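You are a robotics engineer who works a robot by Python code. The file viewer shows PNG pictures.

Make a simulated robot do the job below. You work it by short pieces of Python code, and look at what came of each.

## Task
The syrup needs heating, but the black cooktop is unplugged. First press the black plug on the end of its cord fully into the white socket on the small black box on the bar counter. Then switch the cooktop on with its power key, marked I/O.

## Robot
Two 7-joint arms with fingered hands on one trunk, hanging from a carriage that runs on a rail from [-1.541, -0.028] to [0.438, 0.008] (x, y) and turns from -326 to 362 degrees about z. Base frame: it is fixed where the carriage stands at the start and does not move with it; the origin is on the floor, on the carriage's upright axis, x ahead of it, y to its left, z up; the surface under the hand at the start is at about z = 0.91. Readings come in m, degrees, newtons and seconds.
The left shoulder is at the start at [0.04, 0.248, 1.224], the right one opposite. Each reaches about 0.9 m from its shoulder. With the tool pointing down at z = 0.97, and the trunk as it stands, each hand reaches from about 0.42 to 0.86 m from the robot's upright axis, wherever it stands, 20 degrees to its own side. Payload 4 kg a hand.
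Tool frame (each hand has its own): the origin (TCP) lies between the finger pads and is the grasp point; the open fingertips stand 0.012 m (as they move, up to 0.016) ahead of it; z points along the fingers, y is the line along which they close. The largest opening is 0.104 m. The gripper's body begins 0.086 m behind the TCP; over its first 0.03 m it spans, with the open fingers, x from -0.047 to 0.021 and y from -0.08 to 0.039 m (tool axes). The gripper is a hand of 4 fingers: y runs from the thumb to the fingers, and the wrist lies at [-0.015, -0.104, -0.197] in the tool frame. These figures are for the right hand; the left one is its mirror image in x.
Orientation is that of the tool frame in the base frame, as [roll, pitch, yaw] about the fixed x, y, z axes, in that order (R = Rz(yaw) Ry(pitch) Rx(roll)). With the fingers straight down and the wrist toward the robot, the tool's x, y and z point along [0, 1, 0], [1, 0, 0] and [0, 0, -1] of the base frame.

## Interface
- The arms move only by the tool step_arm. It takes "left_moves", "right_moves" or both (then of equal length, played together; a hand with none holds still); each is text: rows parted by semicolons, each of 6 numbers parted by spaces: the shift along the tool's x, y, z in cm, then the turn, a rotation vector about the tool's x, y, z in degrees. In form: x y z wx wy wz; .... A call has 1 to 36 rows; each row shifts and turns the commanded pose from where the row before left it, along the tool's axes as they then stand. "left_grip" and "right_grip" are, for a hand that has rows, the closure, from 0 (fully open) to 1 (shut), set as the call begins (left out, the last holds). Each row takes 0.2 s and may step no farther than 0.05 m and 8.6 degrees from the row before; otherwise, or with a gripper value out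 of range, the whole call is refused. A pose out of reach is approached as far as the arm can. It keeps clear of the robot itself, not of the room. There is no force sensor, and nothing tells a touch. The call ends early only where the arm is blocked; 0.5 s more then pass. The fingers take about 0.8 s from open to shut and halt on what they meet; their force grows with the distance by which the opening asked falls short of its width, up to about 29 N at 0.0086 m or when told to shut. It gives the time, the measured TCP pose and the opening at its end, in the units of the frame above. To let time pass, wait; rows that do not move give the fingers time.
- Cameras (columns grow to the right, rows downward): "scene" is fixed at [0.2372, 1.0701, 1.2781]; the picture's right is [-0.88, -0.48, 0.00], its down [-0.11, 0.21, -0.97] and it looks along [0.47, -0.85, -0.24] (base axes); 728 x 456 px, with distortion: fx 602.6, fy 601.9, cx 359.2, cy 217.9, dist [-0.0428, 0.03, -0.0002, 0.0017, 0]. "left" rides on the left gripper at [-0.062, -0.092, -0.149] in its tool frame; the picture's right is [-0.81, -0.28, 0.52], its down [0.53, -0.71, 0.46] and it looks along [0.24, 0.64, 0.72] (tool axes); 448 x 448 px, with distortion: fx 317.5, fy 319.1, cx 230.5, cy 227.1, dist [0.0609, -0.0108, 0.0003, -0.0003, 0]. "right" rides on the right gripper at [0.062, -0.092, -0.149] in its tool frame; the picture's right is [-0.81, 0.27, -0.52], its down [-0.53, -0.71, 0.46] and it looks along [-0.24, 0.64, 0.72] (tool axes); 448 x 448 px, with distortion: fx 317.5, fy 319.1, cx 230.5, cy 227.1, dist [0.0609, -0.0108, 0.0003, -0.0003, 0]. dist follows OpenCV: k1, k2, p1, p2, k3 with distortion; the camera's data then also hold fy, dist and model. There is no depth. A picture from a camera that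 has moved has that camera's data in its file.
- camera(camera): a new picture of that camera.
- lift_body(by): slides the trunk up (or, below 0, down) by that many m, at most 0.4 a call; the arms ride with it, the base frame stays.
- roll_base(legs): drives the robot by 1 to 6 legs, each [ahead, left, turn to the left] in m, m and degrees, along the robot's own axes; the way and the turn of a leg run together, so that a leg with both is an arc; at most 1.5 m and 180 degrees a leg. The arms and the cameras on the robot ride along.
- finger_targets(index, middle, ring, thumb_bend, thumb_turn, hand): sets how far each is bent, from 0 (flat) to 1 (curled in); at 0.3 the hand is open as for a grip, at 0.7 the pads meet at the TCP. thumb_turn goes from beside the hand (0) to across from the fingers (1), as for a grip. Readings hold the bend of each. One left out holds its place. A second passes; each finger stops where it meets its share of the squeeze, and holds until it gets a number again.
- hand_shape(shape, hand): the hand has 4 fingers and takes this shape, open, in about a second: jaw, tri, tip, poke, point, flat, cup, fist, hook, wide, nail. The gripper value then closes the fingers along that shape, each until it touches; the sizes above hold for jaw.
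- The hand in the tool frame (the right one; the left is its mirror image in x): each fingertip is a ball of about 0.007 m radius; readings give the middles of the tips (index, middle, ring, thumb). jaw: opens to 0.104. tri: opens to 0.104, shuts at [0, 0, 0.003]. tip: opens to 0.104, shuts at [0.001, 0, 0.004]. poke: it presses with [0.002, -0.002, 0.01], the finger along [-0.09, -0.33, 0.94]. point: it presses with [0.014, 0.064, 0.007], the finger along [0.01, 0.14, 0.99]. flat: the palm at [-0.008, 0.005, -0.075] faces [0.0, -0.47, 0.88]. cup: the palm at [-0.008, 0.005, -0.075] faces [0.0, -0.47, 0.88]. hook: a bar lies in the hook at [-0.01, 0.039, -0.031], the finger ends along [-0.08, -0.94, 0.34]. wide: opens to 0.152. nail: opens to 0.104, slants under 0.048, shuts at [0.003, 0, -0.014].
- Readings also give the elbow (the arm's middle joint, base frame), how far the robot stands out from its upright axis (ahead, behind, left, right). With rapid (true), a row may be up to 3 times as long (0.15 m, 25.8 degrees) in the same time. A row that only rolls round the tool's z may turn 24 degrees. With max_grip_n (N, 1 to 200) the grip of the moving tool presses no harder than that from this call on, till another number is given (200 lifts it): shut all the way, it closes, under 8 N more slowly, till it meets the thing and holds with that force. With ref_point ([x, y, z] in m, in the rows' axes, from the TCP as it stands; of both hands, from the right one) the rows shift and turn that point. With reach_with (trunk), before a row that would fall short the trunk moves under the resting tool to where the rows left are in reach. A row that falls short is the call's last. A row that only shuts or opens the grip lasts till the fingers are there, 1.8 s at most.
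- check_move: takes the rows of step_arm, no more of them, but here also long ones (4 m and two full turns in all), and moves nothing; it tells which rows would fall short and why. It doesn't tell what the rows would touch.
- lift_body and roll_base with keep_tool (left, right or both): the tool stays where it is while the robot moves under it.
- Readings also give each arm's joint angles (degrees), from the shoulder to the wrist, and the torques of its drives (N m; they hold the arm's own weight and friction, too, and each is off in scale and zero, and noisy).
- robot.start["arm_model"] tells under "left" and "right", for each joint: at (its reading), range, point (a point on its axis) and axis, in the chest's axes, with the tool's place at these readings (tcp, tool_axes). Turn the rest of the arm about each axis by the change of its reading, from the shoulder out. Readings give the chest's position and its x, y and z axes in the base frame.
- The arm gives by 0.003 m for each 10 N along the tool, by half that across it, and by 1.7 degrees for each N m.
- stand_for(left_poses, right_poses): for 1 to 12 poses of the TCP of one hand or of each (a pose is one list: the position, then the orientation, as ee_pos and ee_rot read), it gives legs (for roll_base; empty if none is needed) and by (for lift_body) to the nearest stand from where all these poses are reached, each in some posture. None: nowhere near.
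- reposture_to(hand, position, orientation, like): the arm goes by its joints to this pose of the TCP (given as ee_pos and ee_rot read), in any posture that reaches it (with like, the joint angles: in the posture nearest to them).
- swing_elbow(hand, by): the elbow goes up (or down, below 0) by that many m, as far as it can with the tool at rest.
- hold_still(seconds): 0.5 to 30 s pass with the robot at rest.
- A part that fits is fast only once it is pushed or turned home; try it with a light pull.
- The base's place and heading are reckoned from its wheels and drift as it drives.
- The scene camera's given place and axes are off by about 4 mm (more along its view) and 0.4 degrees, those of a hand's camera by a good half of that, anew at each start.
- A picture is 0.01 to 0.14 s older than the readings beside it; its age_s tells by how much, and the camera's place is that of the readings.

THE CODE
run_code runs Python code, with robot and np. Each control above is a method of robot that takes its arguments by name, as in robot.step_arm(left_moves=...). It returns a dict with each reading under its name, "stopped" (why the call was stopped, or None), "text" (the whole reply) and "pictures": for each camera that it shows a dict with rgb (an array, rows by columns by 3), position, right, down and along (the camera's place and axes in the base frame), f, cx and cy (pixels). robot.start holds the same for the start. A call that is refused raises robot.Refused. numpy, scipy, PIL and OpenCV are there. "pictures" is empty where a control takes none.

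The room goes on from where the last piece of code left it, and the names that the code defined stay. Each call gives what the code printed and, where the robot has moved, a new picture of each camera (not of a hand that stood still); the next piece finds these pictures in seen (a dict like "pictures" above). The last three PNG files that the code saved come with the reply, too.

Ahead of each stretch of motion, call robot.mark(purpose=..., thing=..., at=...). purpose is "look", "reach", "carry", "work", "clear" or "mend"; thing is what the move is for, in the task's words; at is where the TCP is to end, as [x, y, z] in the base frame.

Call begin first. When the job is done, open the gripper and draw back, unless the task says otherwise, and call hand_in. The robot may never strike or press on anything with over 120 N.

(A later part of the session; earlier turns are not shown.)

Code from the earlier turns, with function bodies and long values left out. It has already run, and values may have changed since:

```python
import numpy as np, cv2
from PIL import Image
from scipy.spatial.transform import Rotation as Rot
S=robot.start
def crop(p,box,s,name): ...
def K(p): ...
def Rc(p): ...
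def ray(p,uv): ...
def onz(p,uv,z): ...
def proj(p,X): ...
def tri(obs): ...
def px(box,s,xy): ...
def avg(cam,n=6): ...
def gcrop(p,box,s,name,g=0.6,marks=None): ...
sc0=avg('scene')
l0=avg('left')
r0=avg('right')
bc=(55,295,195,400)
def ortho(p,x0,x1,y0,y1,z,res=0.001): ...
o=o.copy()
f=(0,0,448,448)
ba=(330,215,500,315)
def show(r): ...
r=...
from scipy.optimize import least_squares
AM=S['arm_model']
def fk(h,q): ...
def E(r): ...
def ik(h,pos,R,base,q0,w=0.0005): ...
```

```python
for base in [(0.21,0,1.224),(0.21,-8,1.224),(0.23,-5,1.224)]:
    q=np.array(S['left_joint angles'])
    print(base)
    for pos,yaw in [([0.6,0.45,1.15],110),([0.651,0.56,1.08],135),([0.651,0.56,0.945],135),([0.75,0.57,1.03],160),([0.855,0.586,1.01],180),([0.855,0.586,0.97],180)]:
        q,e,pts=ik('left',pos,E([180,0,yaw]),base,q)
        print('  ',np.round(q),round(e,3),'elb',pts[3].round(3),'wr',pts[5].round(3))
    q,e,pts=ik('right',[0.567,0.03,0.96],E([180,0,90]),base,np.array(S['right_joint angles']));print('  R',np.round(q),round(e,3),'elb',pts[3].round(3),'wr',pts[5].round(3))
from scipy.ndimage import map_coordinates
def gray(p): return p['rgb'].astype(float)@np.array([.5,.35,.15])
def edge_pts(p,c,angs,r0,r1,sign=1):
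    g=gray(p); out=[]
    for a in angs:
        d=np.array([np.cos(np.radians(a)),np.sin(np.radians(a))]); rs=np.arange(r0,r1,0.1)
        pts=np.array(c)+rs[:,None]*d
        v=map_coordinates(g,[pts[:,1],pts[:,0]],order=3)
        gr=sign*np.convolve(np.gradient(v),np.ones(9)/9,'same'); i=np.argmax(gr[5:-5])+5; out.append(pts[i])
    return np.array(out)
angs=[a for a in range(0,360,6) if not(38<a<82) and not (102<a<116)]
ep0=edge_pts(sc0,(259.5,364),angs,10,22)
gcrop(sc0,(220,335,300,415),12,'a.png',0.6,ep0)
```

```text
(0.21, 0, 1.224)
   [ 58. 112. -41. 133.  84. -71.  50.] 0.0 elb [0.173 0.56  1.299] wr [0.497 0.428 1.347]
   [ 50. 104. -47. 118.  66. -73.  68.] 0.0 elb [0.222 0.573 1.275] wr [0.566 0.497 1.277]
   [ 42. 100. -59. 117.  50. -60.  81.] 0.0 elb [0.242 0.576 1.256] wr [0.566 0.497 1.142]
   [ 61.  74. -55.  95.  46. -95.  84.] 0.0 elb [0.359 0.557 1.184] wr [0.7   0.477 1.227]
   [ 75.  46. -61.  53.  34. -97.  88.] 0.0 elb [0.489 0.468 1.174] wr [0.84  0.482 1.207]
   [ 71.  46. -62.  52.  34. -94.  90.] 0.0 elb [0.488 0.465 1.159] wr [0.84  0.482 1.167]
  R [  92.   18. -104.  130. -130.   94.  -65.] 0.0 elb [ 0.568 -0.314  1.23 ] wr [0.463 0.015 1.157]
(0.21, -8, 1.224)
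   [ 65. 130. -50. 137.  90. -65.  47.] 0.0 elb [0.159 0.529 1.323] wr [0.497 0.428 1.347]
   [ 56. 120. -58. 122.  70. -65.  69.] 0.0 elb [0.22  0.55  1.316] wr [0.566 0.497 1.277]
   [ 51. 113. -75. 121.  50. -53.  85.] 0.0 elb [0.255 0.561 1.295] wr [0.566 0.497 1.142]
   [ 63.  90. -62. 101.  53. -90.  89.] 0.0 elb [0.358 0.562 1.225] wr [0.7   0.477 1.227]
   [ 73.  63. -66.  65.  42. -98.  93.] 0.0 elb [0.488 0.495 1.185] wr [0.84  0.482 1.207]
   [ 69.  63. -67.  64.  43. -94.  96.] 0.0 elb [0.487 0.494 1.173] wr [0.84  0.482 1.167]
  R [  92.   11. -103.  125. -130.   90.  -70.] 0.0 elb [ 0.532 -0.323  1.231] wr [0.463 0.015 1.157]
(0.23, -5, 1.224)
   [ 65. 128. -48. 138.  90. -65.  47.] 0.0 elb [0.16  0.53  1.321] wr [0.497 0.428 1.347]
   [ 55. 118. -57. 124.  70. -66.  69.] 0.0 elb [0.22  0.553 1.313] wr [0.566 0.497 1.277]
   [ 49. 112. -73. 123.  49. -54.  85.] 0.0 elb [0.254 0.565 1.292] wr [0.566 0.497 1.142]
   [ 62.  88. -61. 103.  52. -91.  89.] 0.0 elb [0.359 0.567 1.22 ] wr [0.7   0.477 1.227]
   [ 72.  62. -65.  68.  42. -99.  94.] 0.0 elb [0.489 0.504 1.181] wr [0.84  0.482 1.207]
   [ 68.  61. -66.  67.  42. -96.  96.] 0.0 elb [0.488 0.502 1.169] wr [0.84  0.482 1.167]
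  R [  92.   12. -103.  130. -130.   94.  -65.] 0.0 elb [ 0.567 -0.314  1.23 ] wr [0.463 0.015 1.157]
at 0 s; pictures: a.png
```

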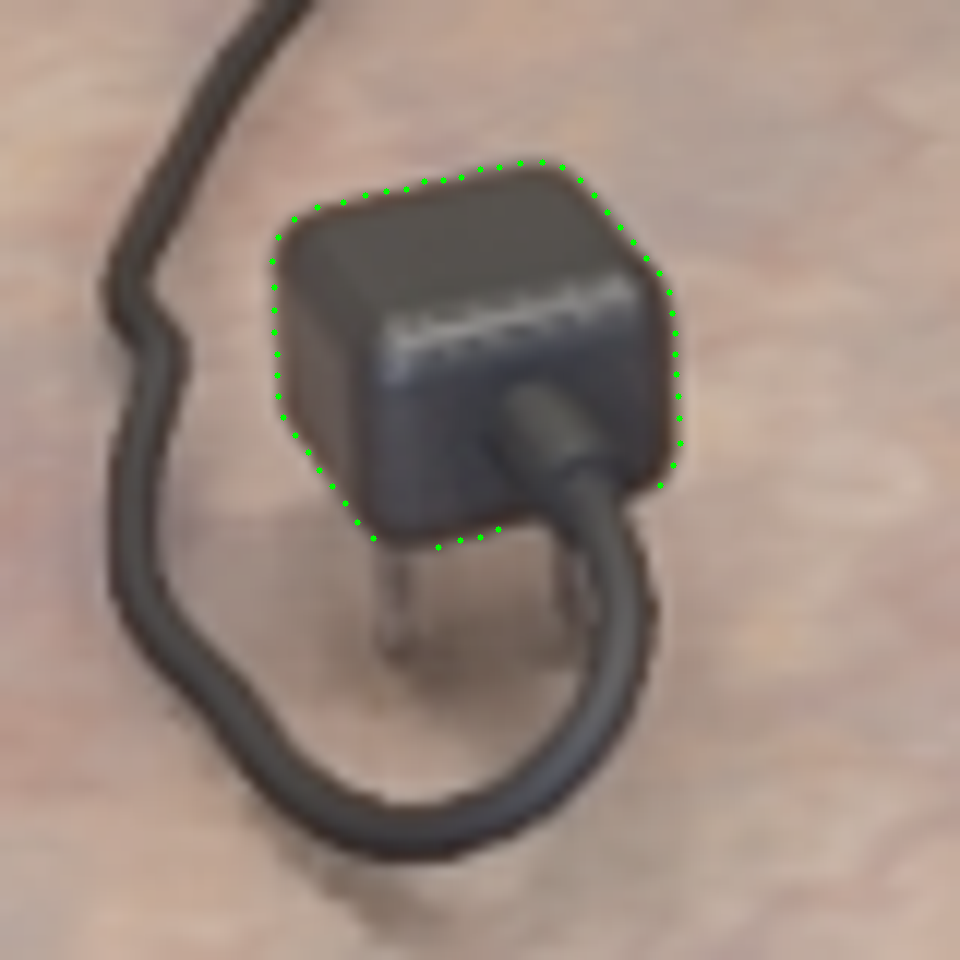

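```python
robot.mark(purpose="reach",thing="black plug",at=[0.55,0.38,1.154])
r=robot.roll_base(legs=[[0.21,0.0035,0]]); print(r['text']); last=r
```

```text
time_s: 2.0
left_ee_pos: [0.5495, 0.379, 1.1527]
left_ee_rot: [180.0, 0.1, 90.1]
left_opening: 0.1036
left_shape: jaw
left_bend: [0.3, 0.3, 0.3, 0.3, 0.97]
left_fingertips: [[-0.0059, 0.0583, 0.0029], [0.0112, 0.0593, 0.0032], [0.0282, 0.0607, -0.0003], [-0.0003, -0.0589, 0.0017]]
left_joint angles: [66.4, 119.4, -43.1, 143.1, 98.2, -64.0, 33.5]
left_joint torques: [1.29, 4.46, 6.49, -3.48, -0.34, 0.62, 0.05]
left_elbow: [0.1302, 0.5445, 1.3017]
right_ee_pos: [0.7307, 0.0107, 1.1726]
right_ee_rot: [-179.9, 0.0, 90.1]
right_opening: 0.1036
right_shape: jaw
right_bend: [0.3, 0.3, 0.3, 0.3, 0.97]
right_fingertips: [[0.0071, 0.0575, 0.0027], [-0.0113, 0.0586, 0.0041], [-0.028, 0.0583, 0.0002], [0.0003, -0.0591, 0.0019]]
right_joint angles: [109.2, 23.4, -87.7, 103.2, -106.9, 89.1, -100.4]
right_joint torques: [16.7, 0.66, 7.38, -2.13, -0.62, -0.1, -0.05]
right_elbow: [0.5449, -0.3448, 1.321]
trunk travel left (down, up): [-0.426, 0.337]
robot x, y, heading: [0.2111, 0.0058, -0.1]
stands out: [0.595, 0.157, 0.621, 0.408]
chest position: [0.2112, 0.0043, 1.2241]
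chest axes: [[1.0, 0.0019, -0.0002], [-0.0019, 1.0, 0.0001], [0.0002, -0.0001, 1.0]]
at 2 s; pictures: scene, right, left
```

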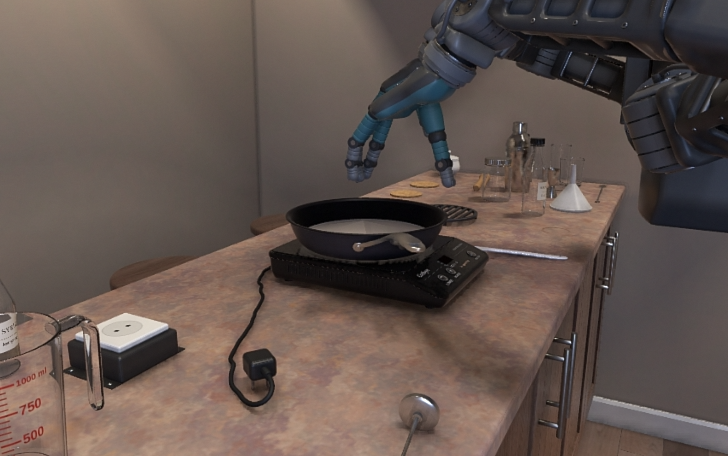

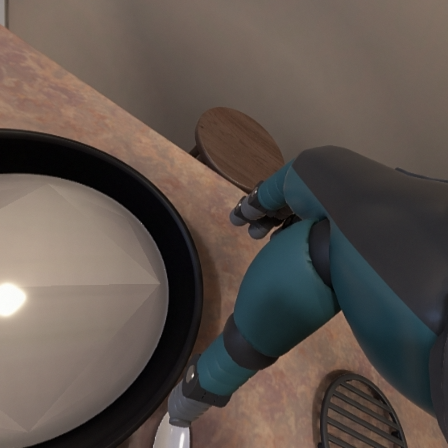

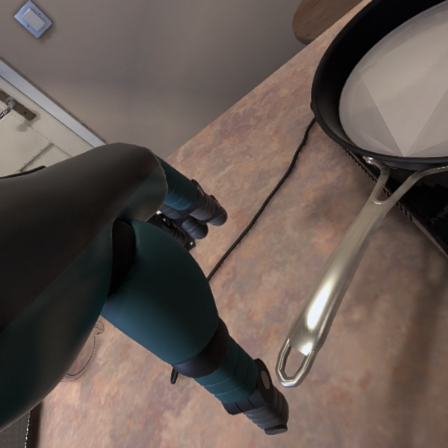

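```python
l1=avg('left',4); sc1=avg('scene',4); st1=last
def pose(r,h='left'): return np.array(r[h+'_ee_pos']),E(r[h+'_ee_rot'])
p,R=pose(last)
camT=R.T@(l1['position']-p); camR=R.T@Rc(l1); print(camT,camR)
def vcam(pos,R):
    q=dict(l1); q['position']=np.array(pos)+R@camT; M=R@camR; q['right'],q['down'],q['along']=M.T; return q
pts=[[0.651,0.56,0.945],[0.855,0.586,0.953],[0.651,0.56,0.91]]
for pos,yaw in [([0.65,0.56,1.08],135),([0.65,0.56,1.04],135),([0.65,0.56,1.0],135),([0.65,0.56,0.945],135),([0.63,0.58,1.03],135),([0.855,0.586,1.03],180),([0.855,0.586,1.0],180)]:
    print(pos,yaw,proj(vcam(pos,E([180,0,yaw])),pts).round().tolist())
print(tri([(l1,(289,386)),(sc0,(417,250))]))
from scipy.spatial import ConvexHull
sph=np.array([[np.cos(a)*np.cos(b),np.sin(a)*np.cos(b),np.sin(b)] for a in np.radians(np.arange(0,360,10)) for b in np.radians(np.arange(-90,91,10))])
def box_pts(c,R,h,rad):
    return c+(np.where(sph>=0,1,-1)*(np.array(h)-rad)+rad*sph)@R.T
def sil_res(p,ep,c,R,h,rad):
    uv=proj(p,box_pts(c,R,h,rad)); eq=ConvexHull(uv).equations
    return (ep@eq[:,:2].T+eq[:,2]).max(1)
def pin_tips(c,R,h,L): return c+np.array([[0.0095,0,-h[2]-L],[-0.0095,0,-h[2]-L]])@R.T
bq=(220,335,300,415)
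tips0=np.array([px(bq,12,(396,662)),px(bq,12,(578,630))])
def res(x):
    c=x[:3];R=Rot.from_euler('xyz',x[3:6],degrees=True).as_matrix();h=x[6:9];rad=x[9]
    t=pin_tips(c,R,h,x[10])
    return np.r_[sil_res(sc0,ep0,c,R,h,rad),(proj(sc0,t[0])[0]-tips0[0]),(t[:,2]-0.91)*1000,x[3:5]*0.02,(x[10]-0.019)*200]
s=least_squares(res,[0.651,0.56,0.942,0,0,45,0.016,0.016,0.012,0.004,0.019],x_scale=[1e-3]*3+[1]*3+[1e-3]*5)
print(s.x,np.std(s.fun))
```

```text
[-0.0604 -0.0928 -0.1498] [[-0.8097  0.5332  0.2447]
 [-0.2748 -0.7133  0.6448]
 [ 0.5184  0.455   0.7241]]
[0.65, 0.56, 1.08] 135 [[315.0, 336.0], [347.0, 142.0], [327.0, 344.0]]
[0.65, 0.56, 1.04] 135 [[298.0, 325.0], [337.0, 116.0], [313.0, 335.0]]
[0.65, 0.56, 1.0] 135 [[276.0, 311.0], [325.0, 84.0], [295.0, 323.0]]
[0.65, 0.56, 0.945] 135 [[237.0, 285.0], [304.0, 28.0], [264.0, 303.0]]
[0.63, 0.58, 1.03] 135 [[325.0, 304.0], [361.0, 89.0], [339.0, 316.0]]
[0.855, 0.586, 1.03] 180 [[99.0, 466.0], [288.0, 320.0], [130.0, 462.0]]
[0.855, 0.586, 1.0] 180 [[67.0, 469.0], [271.0, 309.0], [104.0, 465.0]]
(array([0.5164, 0.4032, 1.0595]), [array([-2.53, -3.07]), array([1.93, 0.7 ])])
[ 0.6512  0.5587  0.9415  0.178  -0.0379 56.4505  0.0165  0.0173  0.0127
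  0.0059  0.0188] 0.08547991573210464
at 2 s; pictures: none, as the robot has not moved
```

```python
from scipy.spatial.transform import Slerp
from scipy.interpolate import PchipInterpolator
def rows_from(p0,R0,poses):
    out=[];p,R=np.array(p0),R0
    for q,Q in poses:
        d=R.T@(q-p)*100; w=np.degrees(Rot.from_matrix(R.T@Q).as_rotvec())
        out.append(' '.join('%.4f'%v for v in np.r_[d,w])); p,R=q,Q
    return '; '.join(out)
def path(p0,R0,way,n,ease=True):
    P=np.array([p0]+[w[0] for w in way],float); Rs=[R0]+[w[1] for w in way]
    seg=[max(np.linalg.norm(P[i+1]-P[i]),0.15*Rot.from_matrix(Rs[i].T@Rs[i+1]).magnitude(),1e-5) for i in range(len(way))]
    t=np.r_[0,np.cumsum(seg)];t/=t[-1]
    fp=PchipInterpolator(t,P); fr=Slerp(t,Rot.from_matrix(np.array(Rs)))
    u=np.arange(1,n+1)/n
    if ease: u=0.35*u+0.65*(3*u**2-2*u**3)
    u=np.clip(u,0,1)
    return [(fp(x),fr(x).as_matrix()) for x in u]
cmd={'left':pose(last,'left'),'right':pose(last,'right')}
def brief(r,h):
    print('t',r['time_s'],'stopped',r['stopped'],r[h+'_ee_pos'],r[h+'_ee_rot'],'open',r[h+'_opening'],'bend',r[h+'_bend'])
    print('  tips',r[h+'_fingertips']); print('  q',r[h+'_joint angles'],'tau',r[h+'_joint torques'],'elbow',r[h+'_elbow'],'chest',r['chest position'])
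def go(h,way,n,grip=None,ease=True,check=True,**kw):
    global last
    p0,R0=cmd[h]; ps=path(p0,R0,way,n,ease); rows=rows_from(p0,R0,ps)
    a={h+'_moves':rows}
    if grip is not None: a[h+'_grip']=grip
    r=robot.step_arm(**a,**kw); cmd[h]=ps[-1]; last=r; brief(r,h)
    p,R=pose(r,h); print('  err mm',(p-cmd[h][0])*1000,'deg',np.degrees(Rot.from_matrix(R@cmd[h][1].T).as_rotvec()))
    return r
def chk(h,way,n):
    p0,R0=cmd[h]; print(robot.check_move(**{h+'_moves':rows_from(p0,R0,path(p0,R0,way,n))})['text'])
way=[([0.60,0.50,1.135],E([180,0,122])),([0.651,0.559,1.02],E([180,0,146]))]
chk('left',way+[([0.651,0.559,0.943],E([180,0,146])),([0.651,0.559,1.02],E([180,0,146])),([0.855,0.586,1.02],E([180,0,180])),([0.855,0.586,0.96],E([180,0,180]))],34)
```

```text
every row is in reach
left fingertips at the last pose, as now bent (base frame): [[0.861, 0.646, 0.958], [0.844, 0.647, 0.957], [0.827, 0.648, 0.961], [0.855, 0.529, 0.959]]
at 2 s; pictures: scene
```

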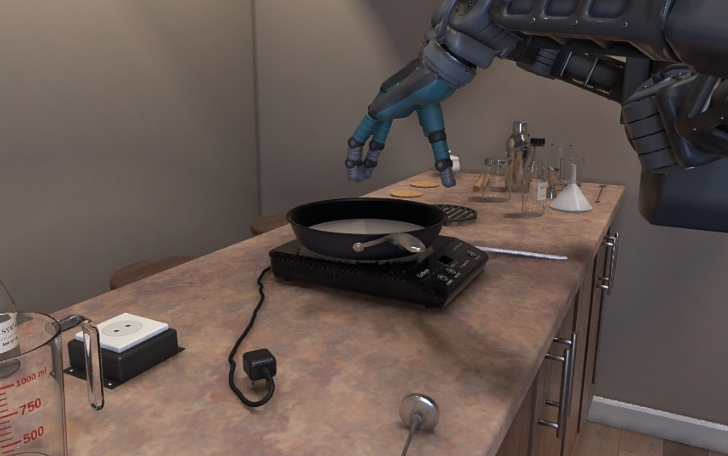

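```python
robot.mark(purpose="reach",thing="black plug",at=[0.651,0.559,1.02])
r=robot.hand_shape(shape="tri",hand="left"); brief(r,'left')
r=go('left',way,13,grip=0.25)
l2=avg('left',6); sc2=avg('scene',6); st2=last
gcrop(l2,(0,0,448,448),3,'a.png',0.7)
```

```text
t 3.0 stopped None [0.5498, 0.3804, 1.1526] [180.0, 0.1, 90.1] open 0.1023 bend [0.31, 0.3, 0.93, 0.3, 0.97]
  tips [[-0.0078, 0.0583, 0.0032], [0.0088, 0.0593, 0.0046], [0.0256, -0.0064, -0.0526], [0.0012, -0.0607, 0.0021]]
  q [66.4, 119.4, -43.1, 143.1, 98.2, -64.0, 33.5] tau [1.17, 4.41, 6.56, -3.51, -0.32, 0.61, 0.05] elbow [0.1302, 0.5445, 1.3017] chest [0.2099, 0.0038, 1.2233]
t 6.0 stopped None [0.6516, 0.5595, 1.0203] [-179.8, -0.1, 146.2] open 0.076 bend [0.4, 0.4, 0.95, 0.41, 0.99]
  tips [[-0.0084, 0.0468, 0.0031], [0.0089, 0.0461, 0.0033], [0.025, -0.0068, -0.0561], [0.0005, -0.0461, 0.0031]]
  q [41.3, 99.8, -46.5, 117.6, 57.4, -76.0, 83.7] tau [6.64, 10.61, 8.74, -0.57, -0.74, 0.16, 0.09] elbow [0.2415, 0.576, 1.2639] chest [0.21, 0.0038, 1.2233]
  err mm [0.6 0.5 0.3] deg [-0.1102  0.1946  0.2002]
at 6 s; pictures: scene, left, a.png
```

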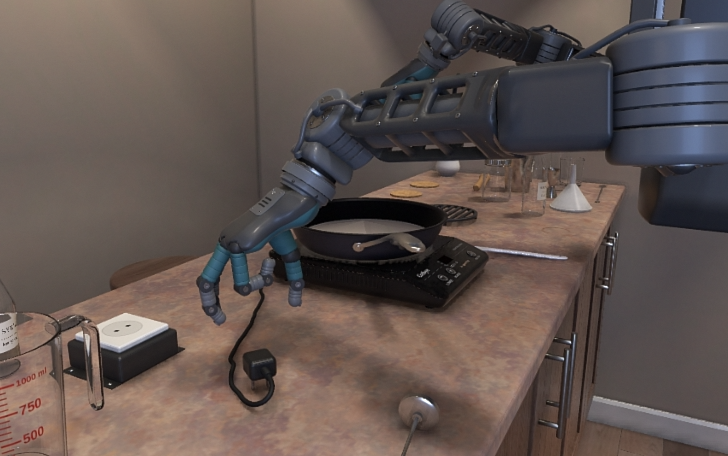

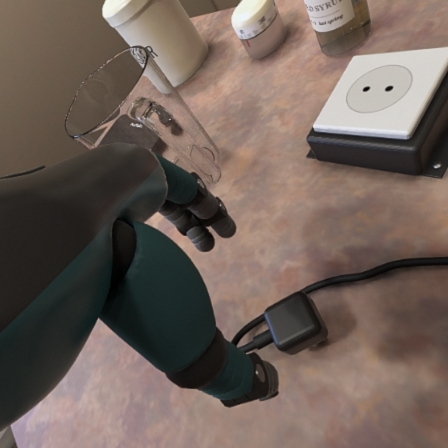

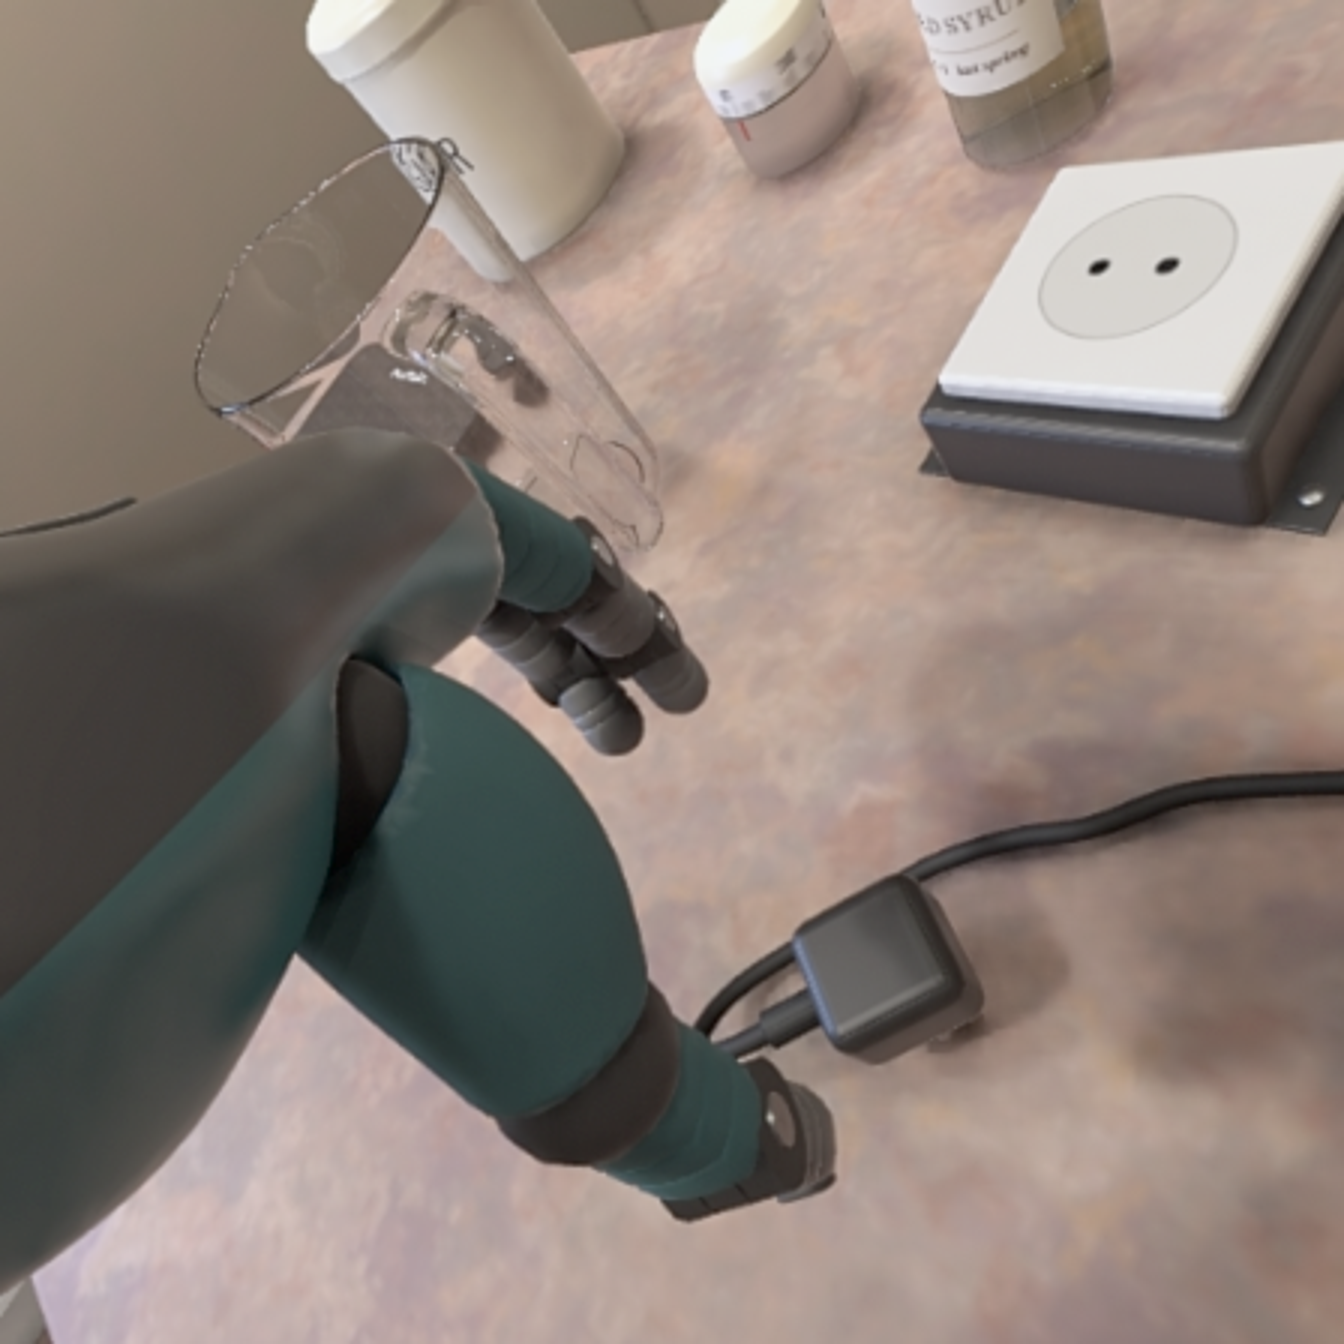

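```python
def blob(p,uv,r=4):
    g=gray(p); u,v=int(round(uv[0])),int(round(uv[1]))
    w=g[v-r:v+r+1,u-r-1:u+r+2]; bg=np.median(np.r_[w[0],w[-1],w[:,0],w[:,-1]]); d=np.clip(bg-w-0.08*(bg-w.min()),0,None)
    V,U=np.mgrid[v-r:v+r+1,u-r-1:u+r+2]; return np.array([(U*d).sum()/d.sum(),(V*d).sum()/d.sum()])
hs=[blob(sc0,px(bc,9,(553,322)),3),blob(sc0,px(bc,9,(657,276)),3)]
hl=[blob(l2,(366,88.7),5),blob(l2,(389,88),5)]
print(hs,hl)
for a,b in zip(hs,hl): print(tri([(sc0,a),(l2,b)]))
angs=[a for a in range(0,360,5) if not(152<a<214) and not (268<a<296) and not (10<a<58)]
ep2=edge_pts(l2,(296,323),angs,22,38)
gcrop(l2,(245,275,345,375),10,'a.png',0.6,ep2)
gcrop(l2,(300,35,448,183),8,'b.png',0.8,hl)
oa=ortho(sc0,0.45,1.0,0.2,0.8,0.91); ob=ortho(l2,0.45,1.0,0.2,0.8,0.91); oc=ortho(l1,0.45,1.0,0.2,0.8,0.91); od=ortho(l0,0.45,1.0,0.2,0.8,0.91)
Image.fromarray(np.vstack([np.hstack([oa,ob]),np.hstack([oc,od])])).save('c.png')
```

```text
[array([116.0992, 330.4167]), array([127.5152, 325.3409])] [array([365.8827,  88.5769]), array([388.6218,  88.126 ])]
(array([0.8578, 0.594 , 0.9552]), [array([-1.78, -1.89]), array([0.48, 3.99])])
(array([0.8585, 0.575 , 0.9548]), [array([-1.77, -1.83]), array([0.43, 4.19])])
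at 6 s; pictures: a.png, b.png, c.png
```

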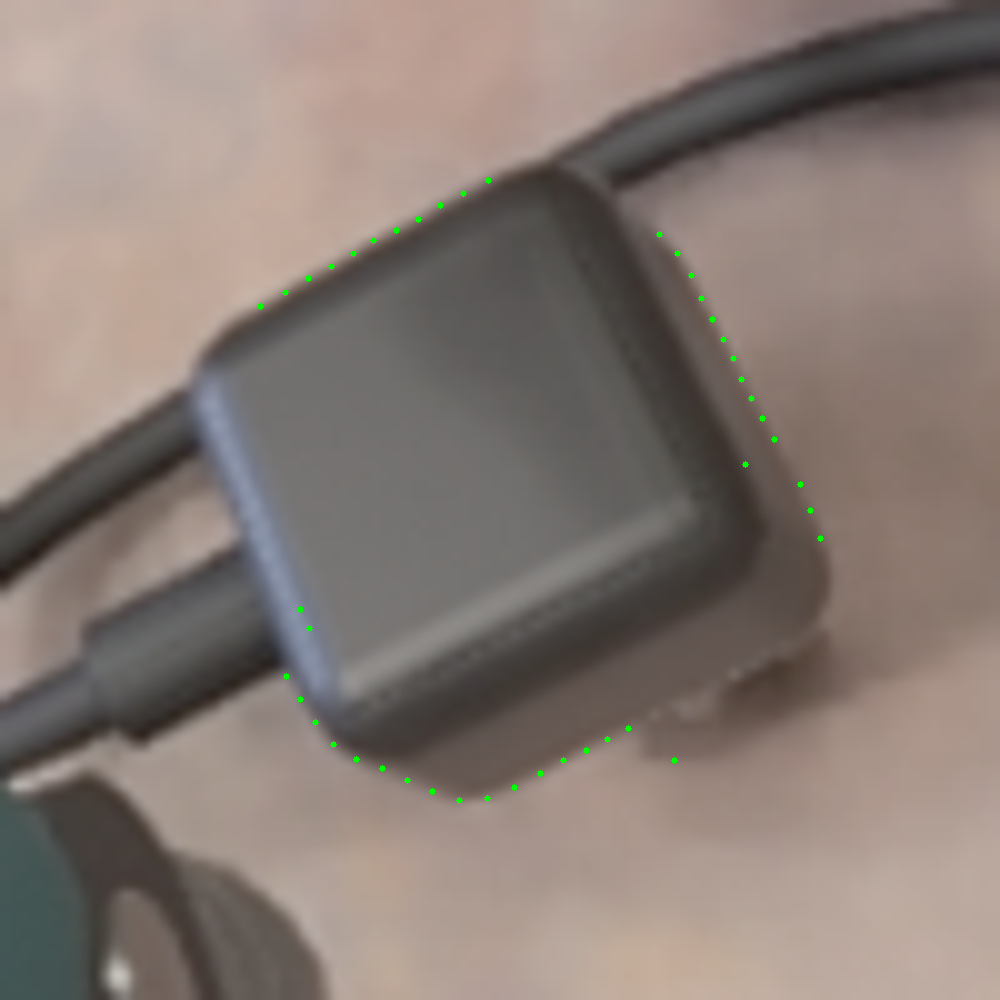

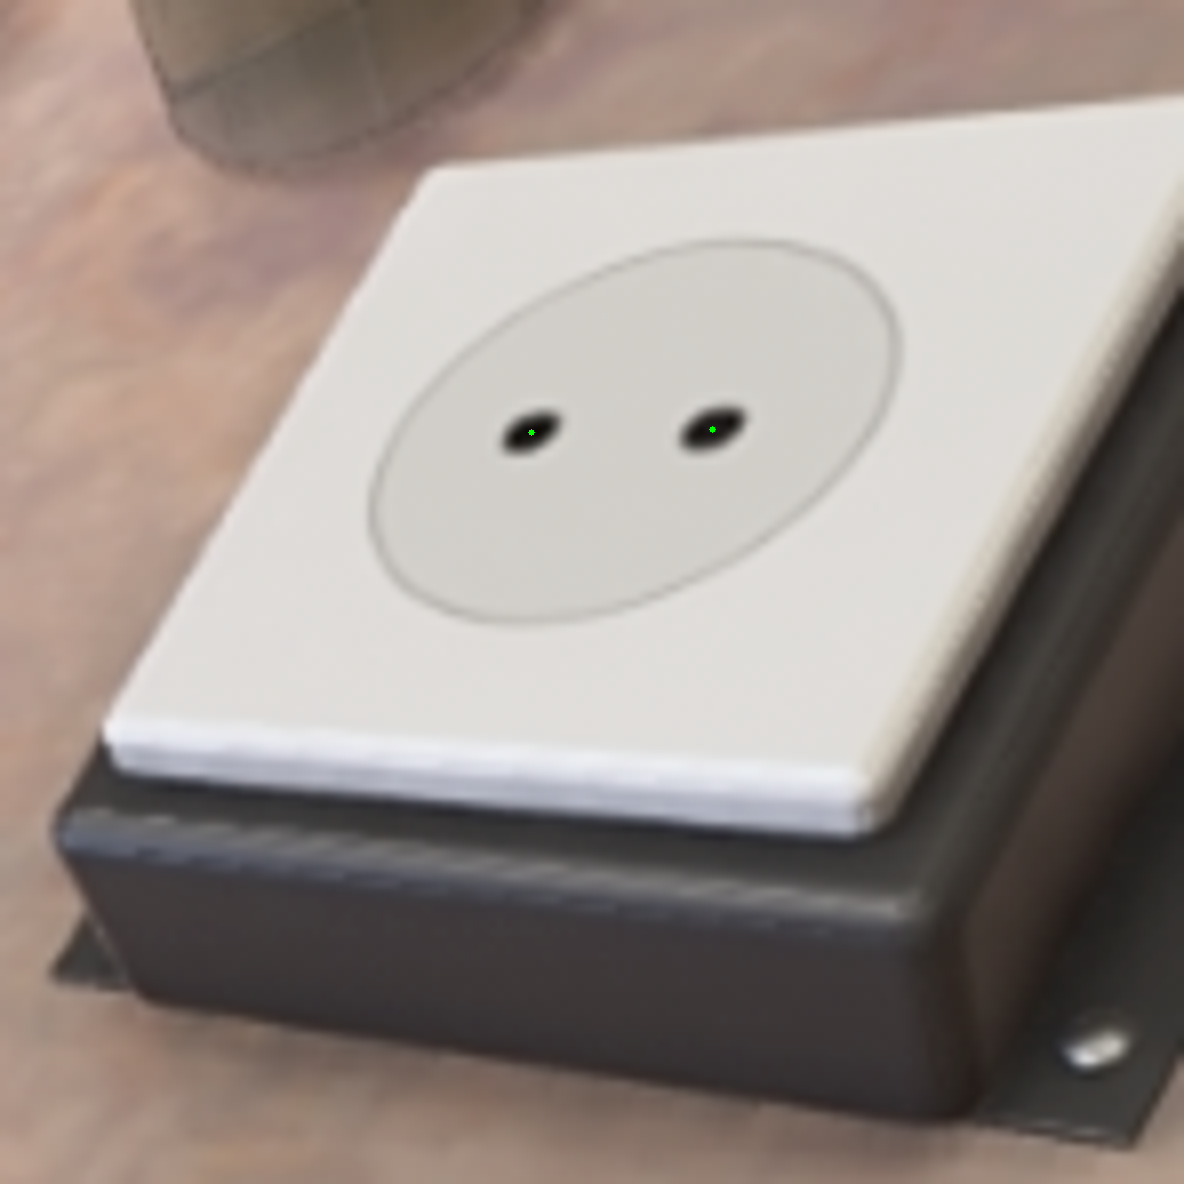

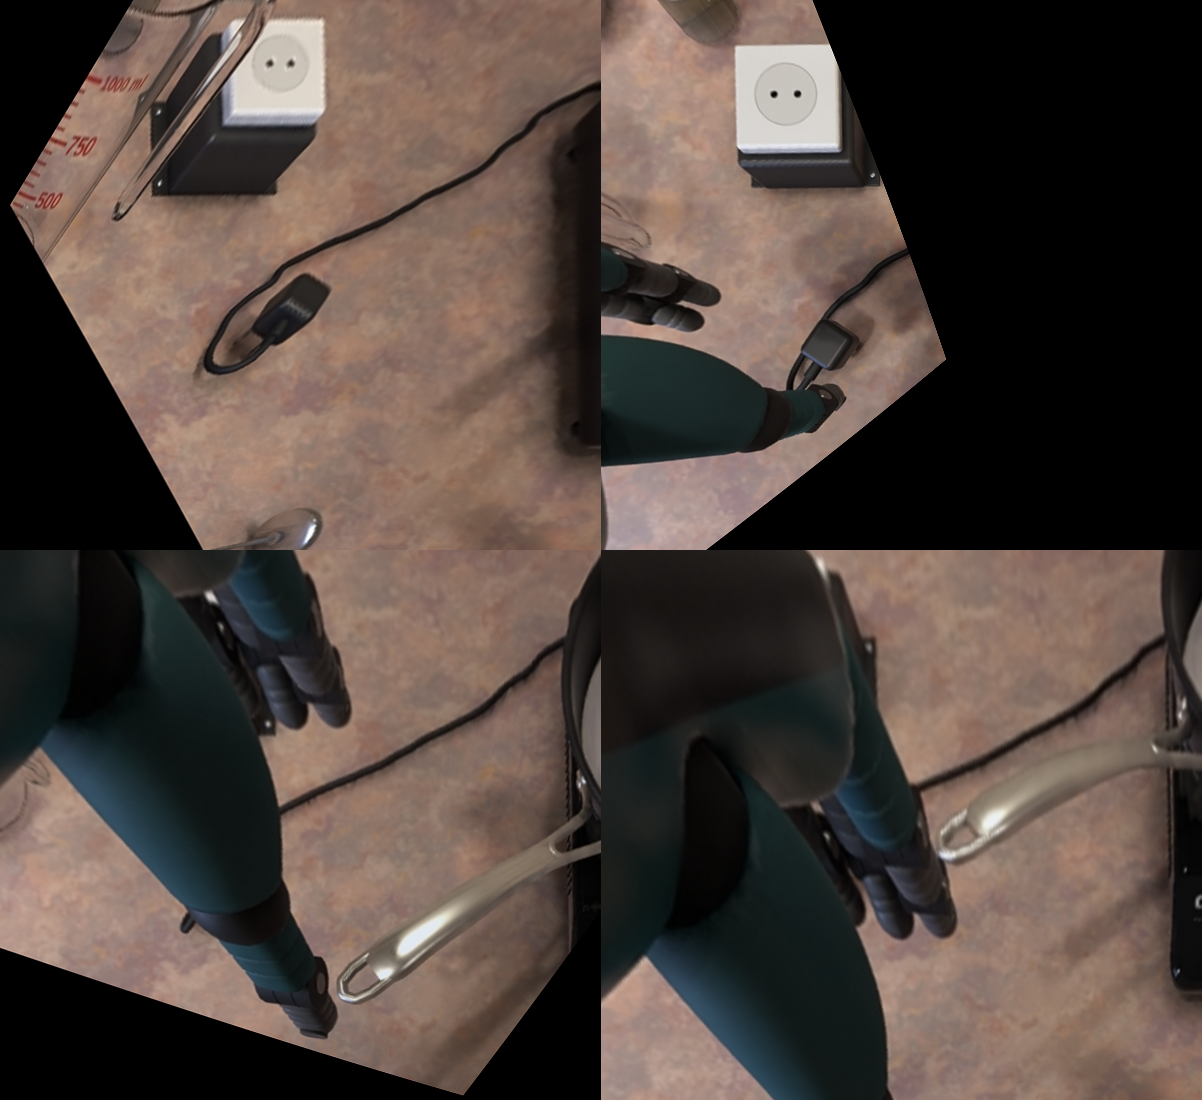

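```python
from scipy.ndimage import gaussian_filter, binary_erosion
def feat(o):
    a=np.log(o.astype(np.float32)+4)
    ch=np.stack([a.mean(2)*0.6,a[...,0]-a[...,1],a[...,1]-a[...,2]],2)
    return (gaussian_filter(ch,(1.5,1.5,0))-gaussian_filter(ch,(7,7,0))).astype(np.float32)
def cmask(o):
    a=gaussian_filter(o.astype(float),(1,1,0)); return (a[...,0]>85)&(a[...,0]>a[...,1]*1.08)&(a[...,0]>a[...,2]*1.1)&(a[...,0]<215)
def matches(pa,pb,box=(0.45,1.05,0.2,0.85),z=0.91,w=17,sr=16,step=16,thr=0.62):
    A=ortho(pa,*box,z);B=ortho(pb,*box,z);fa,fb=feat(A),feat(B)
    ma=binary_erosion(cmask(A),iterations=5);mb=binary_erosion(cmask(B),iterations=5);out=[]
    for i in range(w+sr,A.shape[0]-w-sr-1,step):
        for j in range(w+sr,A.shape[1]-w-sr-1,step):
            if not ma[i-w:i+w+1,j-w:j+w+1].all(): continue
            c=cv2.matchTemplate(fb[i-w-sr:i+w+sr+1,j-w-sr:j+w+sr+1],fa[i-w:i+w+1,j-w:j+w+1],cv2.TM_CCOEFF_NORMED)
            a,b=np.unravel_index(c.argmax(),c.shape)
            if c[a,b]<thr or min(a,b)==0 or max(a,b)==2*sr: continue
            i2,j2=i+a-sr,j+b-sr
            if not mb[i2-w:i2+w+1,j2-w:j2+w+1].all(): continue
            da=0.5*(c[a-1,b]-c[a+1,b])/(c[a-1,b]-2*c[a,b]+c[a+1,b]); db=0.5*(c[a,b-1]-c[a,b+1])/(c[a,b-1]-2*c[a,b]+c[a,b+1])
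            Xa=[box[1]-i*.001,box[3]-j*.001,z];Xb=[box[1]-(i2+da)*.001,box[3]-(j2+db)*.001,z]
            out.append(np.r_[proj(pa,Xa)[0],proj(pb,Xb)[0],Xa[:2],np.array(Xb[:2])-Xa[:2],c[a,b]])
    return np.array(out)
M={}
for n,(a,b) in dict(s2=(sc0,l2),s1=(sc0,l1),s0=(sc0,l0),l12=(l1,l2),l01=(l0,l1)).items():
    M[n]=matches(a,b); m=M[n]
    print(n,len(m), (np.median(m[:,6:8],0)*1000,np.std(m[:,6:8],0)*1000) if len(m) else '')
print(M['s2'][:,4:]*[1,1,1000,1000,1])
```

```text
s2 47 (array([ 6.4155, -1.2703]), array([1.1931, 1.2728]))
s1 164 (array([ 8.6078, -6.8575]), array([4.4051, 2.4677]))
s0 210 (array([ 5.7956, -7.7388]), array([3.9871, 2.0412]))
l12 0 
l01 160 (array([-1.1458,  0.394 ]), array([0.5876, 0.2611]))
[[ 0.777   0.641   7.6389 -0.8682  0.8891]
 [ 0.777   0.625   7.668  -1.2519  0.923 ]
 [ 0.777   0.609   8.4816 -1.6052  0.8992]
 [ 0.777   0.593   8.5084 -2.6125  0.9075]
 [ 0.777   0.577   7.5458 -3.3132  0.9151]
 [ 0.777   0.561   6.9904 -3.29    0.9088]
 [ 0.777   0.545   7.1233 -2.7448  0.7957]
 [ 0.761   0.721   6.9534  2.3129  0.6761]
 [ 0.761   0.657   7.1251 -0.1091  0.8593]
 [ 0.761   0.641   7.1922 -0.5819  0.9242]
 [ 0.761   0.625   7.2424 -1.1938  0.9052]
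 [ 0.761   0.609   7.7468 -1.6172  0.7919]
 [ 0.761   0.593   8.0406 -2.7101  0.7963]
 [ 0.761   0.577   7.3599 -3.2395  0.8543]
 [ 0.761   0.561   7.3659 -3.5908  0.8624]
 [ 0.761   0.545   6.9092 -4.0344  0.8021]
 [ 0.745   0.689   6.6831  0.8615  0.8958]
 [ 0.745   0.673   6.4155  0.5345  0.9311]
 [ 0.745   0.657   6.3623 -0.0817  0.9511]
 [ 0.745   0.641   6.3188 -0.4182  0.9536]
 [ 0.745   0.625   6.8125 -0.9694  0.9016]
 [ 0.745   0.609   7.3974 -1.9141  0.7222]
 [ 0.745   0.593   7.3004 -2.7566  0.8362]
 [ 0.745   0.577   7.1006 -3.057   0.8758]
 [ 0.745   0.561   7.291  -3.6299  0.8478]
 [ 0.729   0.657   6.102  -0.1078  0.9584]
 [ 0.729   0.641   6.0711 -0.6181  0.9621]
 [ 0.729   0.625   6.0619 -0.8237  0.9079]
 [ 0.729   0.593   6.1348 -2.4442  0.7959]
 [ 0.729   0.577   6.4501 -2.8807  0.8836]
 [ 0.713   0.657   5.9558 -0.7516  0.8097]
 [ 0.713   0.641   5.8406 -0.7545  0.9565]
 [ 0.713   0.625   5.5764 -1.2703  0.9259]
 [ 0.713   0.609   4.9147 -1.4515  0.8098]
 [ 0.713   0.593   5.4265 -2.1663  0.8294]
 [ 0.697   0.657   5.0692 -1.0798  0.7792]
 [ 0.697   0.641   5.0945 -0.7919  0.9483]
 [ 0.697   0.625   5.065  -1.4746  0.9369]
 [ 0.697   0.609   5.2623 -1.707   0.9362]
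 [ 0.681   0.657   4.496  -0.7399  0.8518]
 [ 0.681   0.641   4.8202 -0.9794  0.9508]
 [ 0.681   0.625   4.8758 -1.5126  0.9538]
 [ 0.665   0.673   4.2683 -1.1425  0.6702]
 [ 0.665   0.657   4.3162 -0.1274  0.9451]
 [ 0.665   0.641   4.4858 -0.9639  0.9335]
 [ 0.665   0.625   4.4451 -1.3347  0.9126]
 [ 0.649   0.641   4.1709 -2.096   0.8419]]
at 6 s; pictures: none, as the robot has not moved
```

```python
def adj(p,dp,dw,local):
    q=dict(p); R=Rc(p); D=Rot.from_rotvec(np.radians(dw)).as_matrix()
    if local: q['position']=np.array(p['position'])+R@dp*1e-3; M_=R@D
    else: q['position']=np.array(p['position'])+np.array(dp)*1e-3; M_=D@R
    q['right'],q['down'],q['along']=M_.T; return q
def onzv(p,uv,z):
    n=cv2.undistortPoints(np.array(uv,float).reshape(-1,1,2),K(p),np.array(p['dist'])).reshape(-1,2)
    d=np.c_[n,np.ones(len(n))]@Rc(p).T; o=np.array(p['position']); return o+d*((z-o[2])/d[:,2])[:,None]
def Rz(a): return Rot.from_euler('z',a,degrees=True).as_matrix()
# drop stray outline points
def rin(ep,c,lo): return ep[np.linalg.norm(ep-c,axis=1)>lo]
b2=(245,275,345,375)
bad=[px(b2,10,q) for q in [(300,609),(309,628),(674,760),(745,464)]]
ep2c=np.array([e for e in ep2 if min(np.linalg.norm(e-np.array(b)) for b in bad)>0.6])
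def unpack(x):
    return dict(sd=x[0:3],sw=x[3:6],ld=x[6:9],lw=x[9:12],zc=0.91+x[12]*1e-3,b0=x[13:16],n1=x[16:22],n2=x[22:28],
                sock=x[28:31]*1e-3,syaw=x[31],pc=x[32:35]*1e-3,pr=x[35:38],ph=x[38:41]*1e-3,rad=x[41]*1e-3,L=x[42]*1e-3)
def cams(u):
    s=adj(sc0,u['sd'],u['sw'],True)
    a0=adj(adj(l0,u['ld'],u['lw'],True),[u['b0'][0],u['b0'][1],0],[0,0,u['b0'][2]],False)
    a1=adj(adj(l1,u['ld'],u['lw'],True),u['n1'][:3],u['n1'][3:],False)
    a2=adj(adj(l2,u['ld'],u['lw'],True),u['n2'][:3],u['n2'][3:],False)
    return s,a0,a1,a2
def holes(c,yaw): return c+np.array([[0,0.0095,0],[0,-0.0095,0]])@Rz(yaw).T
def bres(x):
    u=unpack(x); s,a0,a1,a2=cams(u); r=[]
    for n,(a,b) in dict(s2=(s,a2),s1=(s,a1),s0=(s,a0),l01=(a0,a1)).items():
        m=M[n]; d=(onzv(a,m[:,:2],u['zc'])-onzv(b,m[:,2:4],u['zc']))[:,:2]*1000
        r.append(d.ravel()/0.8)
    H=holes(u['sock'],u['syaw'])
    r.append((proj(s,H)-hs).ravel()/0.2); r.append((proj(a2,H)-hl).ravel()/0.2)
    R=E(u['pr'])
    r.append(sil_res(s,ep0,u['pc'],R,u['ph'],u['rad'])/0.3); r.append(sil_res(a2,ep2c,u['pc'],R,u['ph'],u['rad'])/0.4)
    t=pin_tips(u['pc'],R,u['ph'],u['L'])
    r.append((proj(s,t[0])[0]-tips0[0])/0.7); r.append((t[:,2]-u['zc'])*1000/0.3)
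    r+= [u['sd']/[3,3,6],u['sw']/0.3,u['ld']/1.5,u['lw']/0.2,u['b0']/[2,2,.3],u['n1']/[.5,.5,.5,.07,.07,.07],u['n2']/[.5,.5,.5,.07,.07,.07],[x[12]/5]]
    return np.concatenate(r)
x0=np.r_[np.zeros(28),858,585,955,0,651,560,942,0,0,56,16.5,17,12.7,5,19]
sol=least_squares(bres,x0,loss='soft_l1'); U=unpack(sol.x)
sd=np.sqrt(np.diag(np.linalg.inv(sol.jac.T@sol.jac)))
for k,v in U.items(): print(k,v)
print(sd.round(2)); print(np.std(sol.fun), sol.fun[-160:].round(1))
s_,a0_,a1_,a2_=cams(U)
def outline(p,c,R,h,rad):
    uv=proj(p,box_pts(c,R,h,rad)); return uv[ConvexHull(uv).vertices]
R_=E(U['pr'])
gcrop(l2,b2,10,'a.png',0.6,np.r_[outline(a2_,U['pc'],R_,U['ph'],U['rad']),proj(a2_,pin_tips(U['pc'],R_,U['ph'],U['L']))])
gcrop(sc0,bq,12,'b.png',0.6,np.r_[outline(s_,U['pc'],R_,U['ph'],U['rad']),proj(s_,pin_tips(U['pc'],R_,U['ph'],U['L']))])
p,R=pose(st2); ft=p+np.array(st2['left_fingertips'])@R.T
circ=np.concatenate([ (lambda uv: uv[ConvexHull(uv).vertices])(proj(a2_,c+0.007*sph)) for c in ft[[0,1,3]]])
gcrop(l2,(170,195,320,420),6,'c.png',0.6,circ)
```

```text
sd [-0.9434 -2.8119 -7.8347]
sw [ 0.1963  0.0211 -0.0505]
ld [-0.6845  0.0231  3.8059]
lw [-0.0379  0.046   0.0275]
zc 0.9114263063658636
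b0 [-0.5188  0.9333 -0.0198]
n1 [ 0.2173 -0.1486 -0.4772  0.0707  0.1216 -0.006 ]
n2 [-0.1941  0.0618  0.16    0.0136  0.0591  0.0045]
sock [0.8571 0.5864 0.9576]
syaw 0.9300494007491048
pc [0.655  0.5565 0.9433]
pr [ 0.4991  0.1296 55.8577]
ph [0.0169 0.0179 0.013 ]
rad 0.006526397800906354
L 0.01885973830364833
[1.72 2.18 2.59 0.03 0.15 0.04 1.33 1.21 2.12 0.1  0.08 0.11 2.3  0.96
 0.79 0.06 0.53 0.5  0.48 0.05 0.04 0.06 0.54 0.49 0.47 0.06 0.09 0.06
 1.88 1.49 2.24 0.73 1.14 1.15 2.24 0.86 0.58 0.42 0.17 0.18 0.24 0.55
 0.35]
0.4282056485133698 [ 0.  -0.2 -0.1  0.2 -0.1  0.2  0.1 -0.   0.1 -0.1  0.4 -0.1  0.2  0.1
 -0.7  0.4  0.2 -0.1 -0.  -0.2  0.2 -0.1  0.4 -0.2 -1.   0.2 -0.1  0.9
 -0.4  0.2  0.1 -0.5 -0.   0.1  0.1  0.1 -0.1  0.   0.2  0.3  0.3  0.2
  0.4 -0.9  0.2 -0.4  0.3 -0.1 -0.1 -0.3 -0.2  0.3  0.1  0.4  0.4  0.5
  0.3 -0.1  0.2 -0.2 -0.6 -0.2  0.5  0.2 -0.3 -0.4  0.2 -0.  -0.5  0.6
 -0.1 -0.4  0.8  0.  -0.1 -0.1 -0.  -0.   0.3  0.1  0.2  0.1  0.   0.
 -0.2 -0.6  0.1  0.5 -0.  -0.8 -0.   0.   0.1 -0.2  0.1  0.2  0.2 -0.1
 -0.4 -0.4 -0.5  0.1  0.1 -0.4  0.4  1.6 -0.4 -0.2 -0.  -0.2 -0.1  0.3
 -0.  -0.2  0.  -0.1 -0.1  0.2  0.1  0.4  0.1  0.1  0.1  0.1 -0.4 -0.3
 -0.3 -0.   0.3 -0.  -0.1  0.1 -0.3 -0.9 -1.3  0.7  0.1 -0.2 -0.5  0.
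  2.5 -0.2  0.2  0.1 -0.3  0.5 -0.1  0.4 -0.3 -1.   1.   1.7 -0.1 -0.4
  0.1  0.3  0.2  0.8  0.1  0.3]
at 6 s; pictures: a.png, b.png, c.png
```

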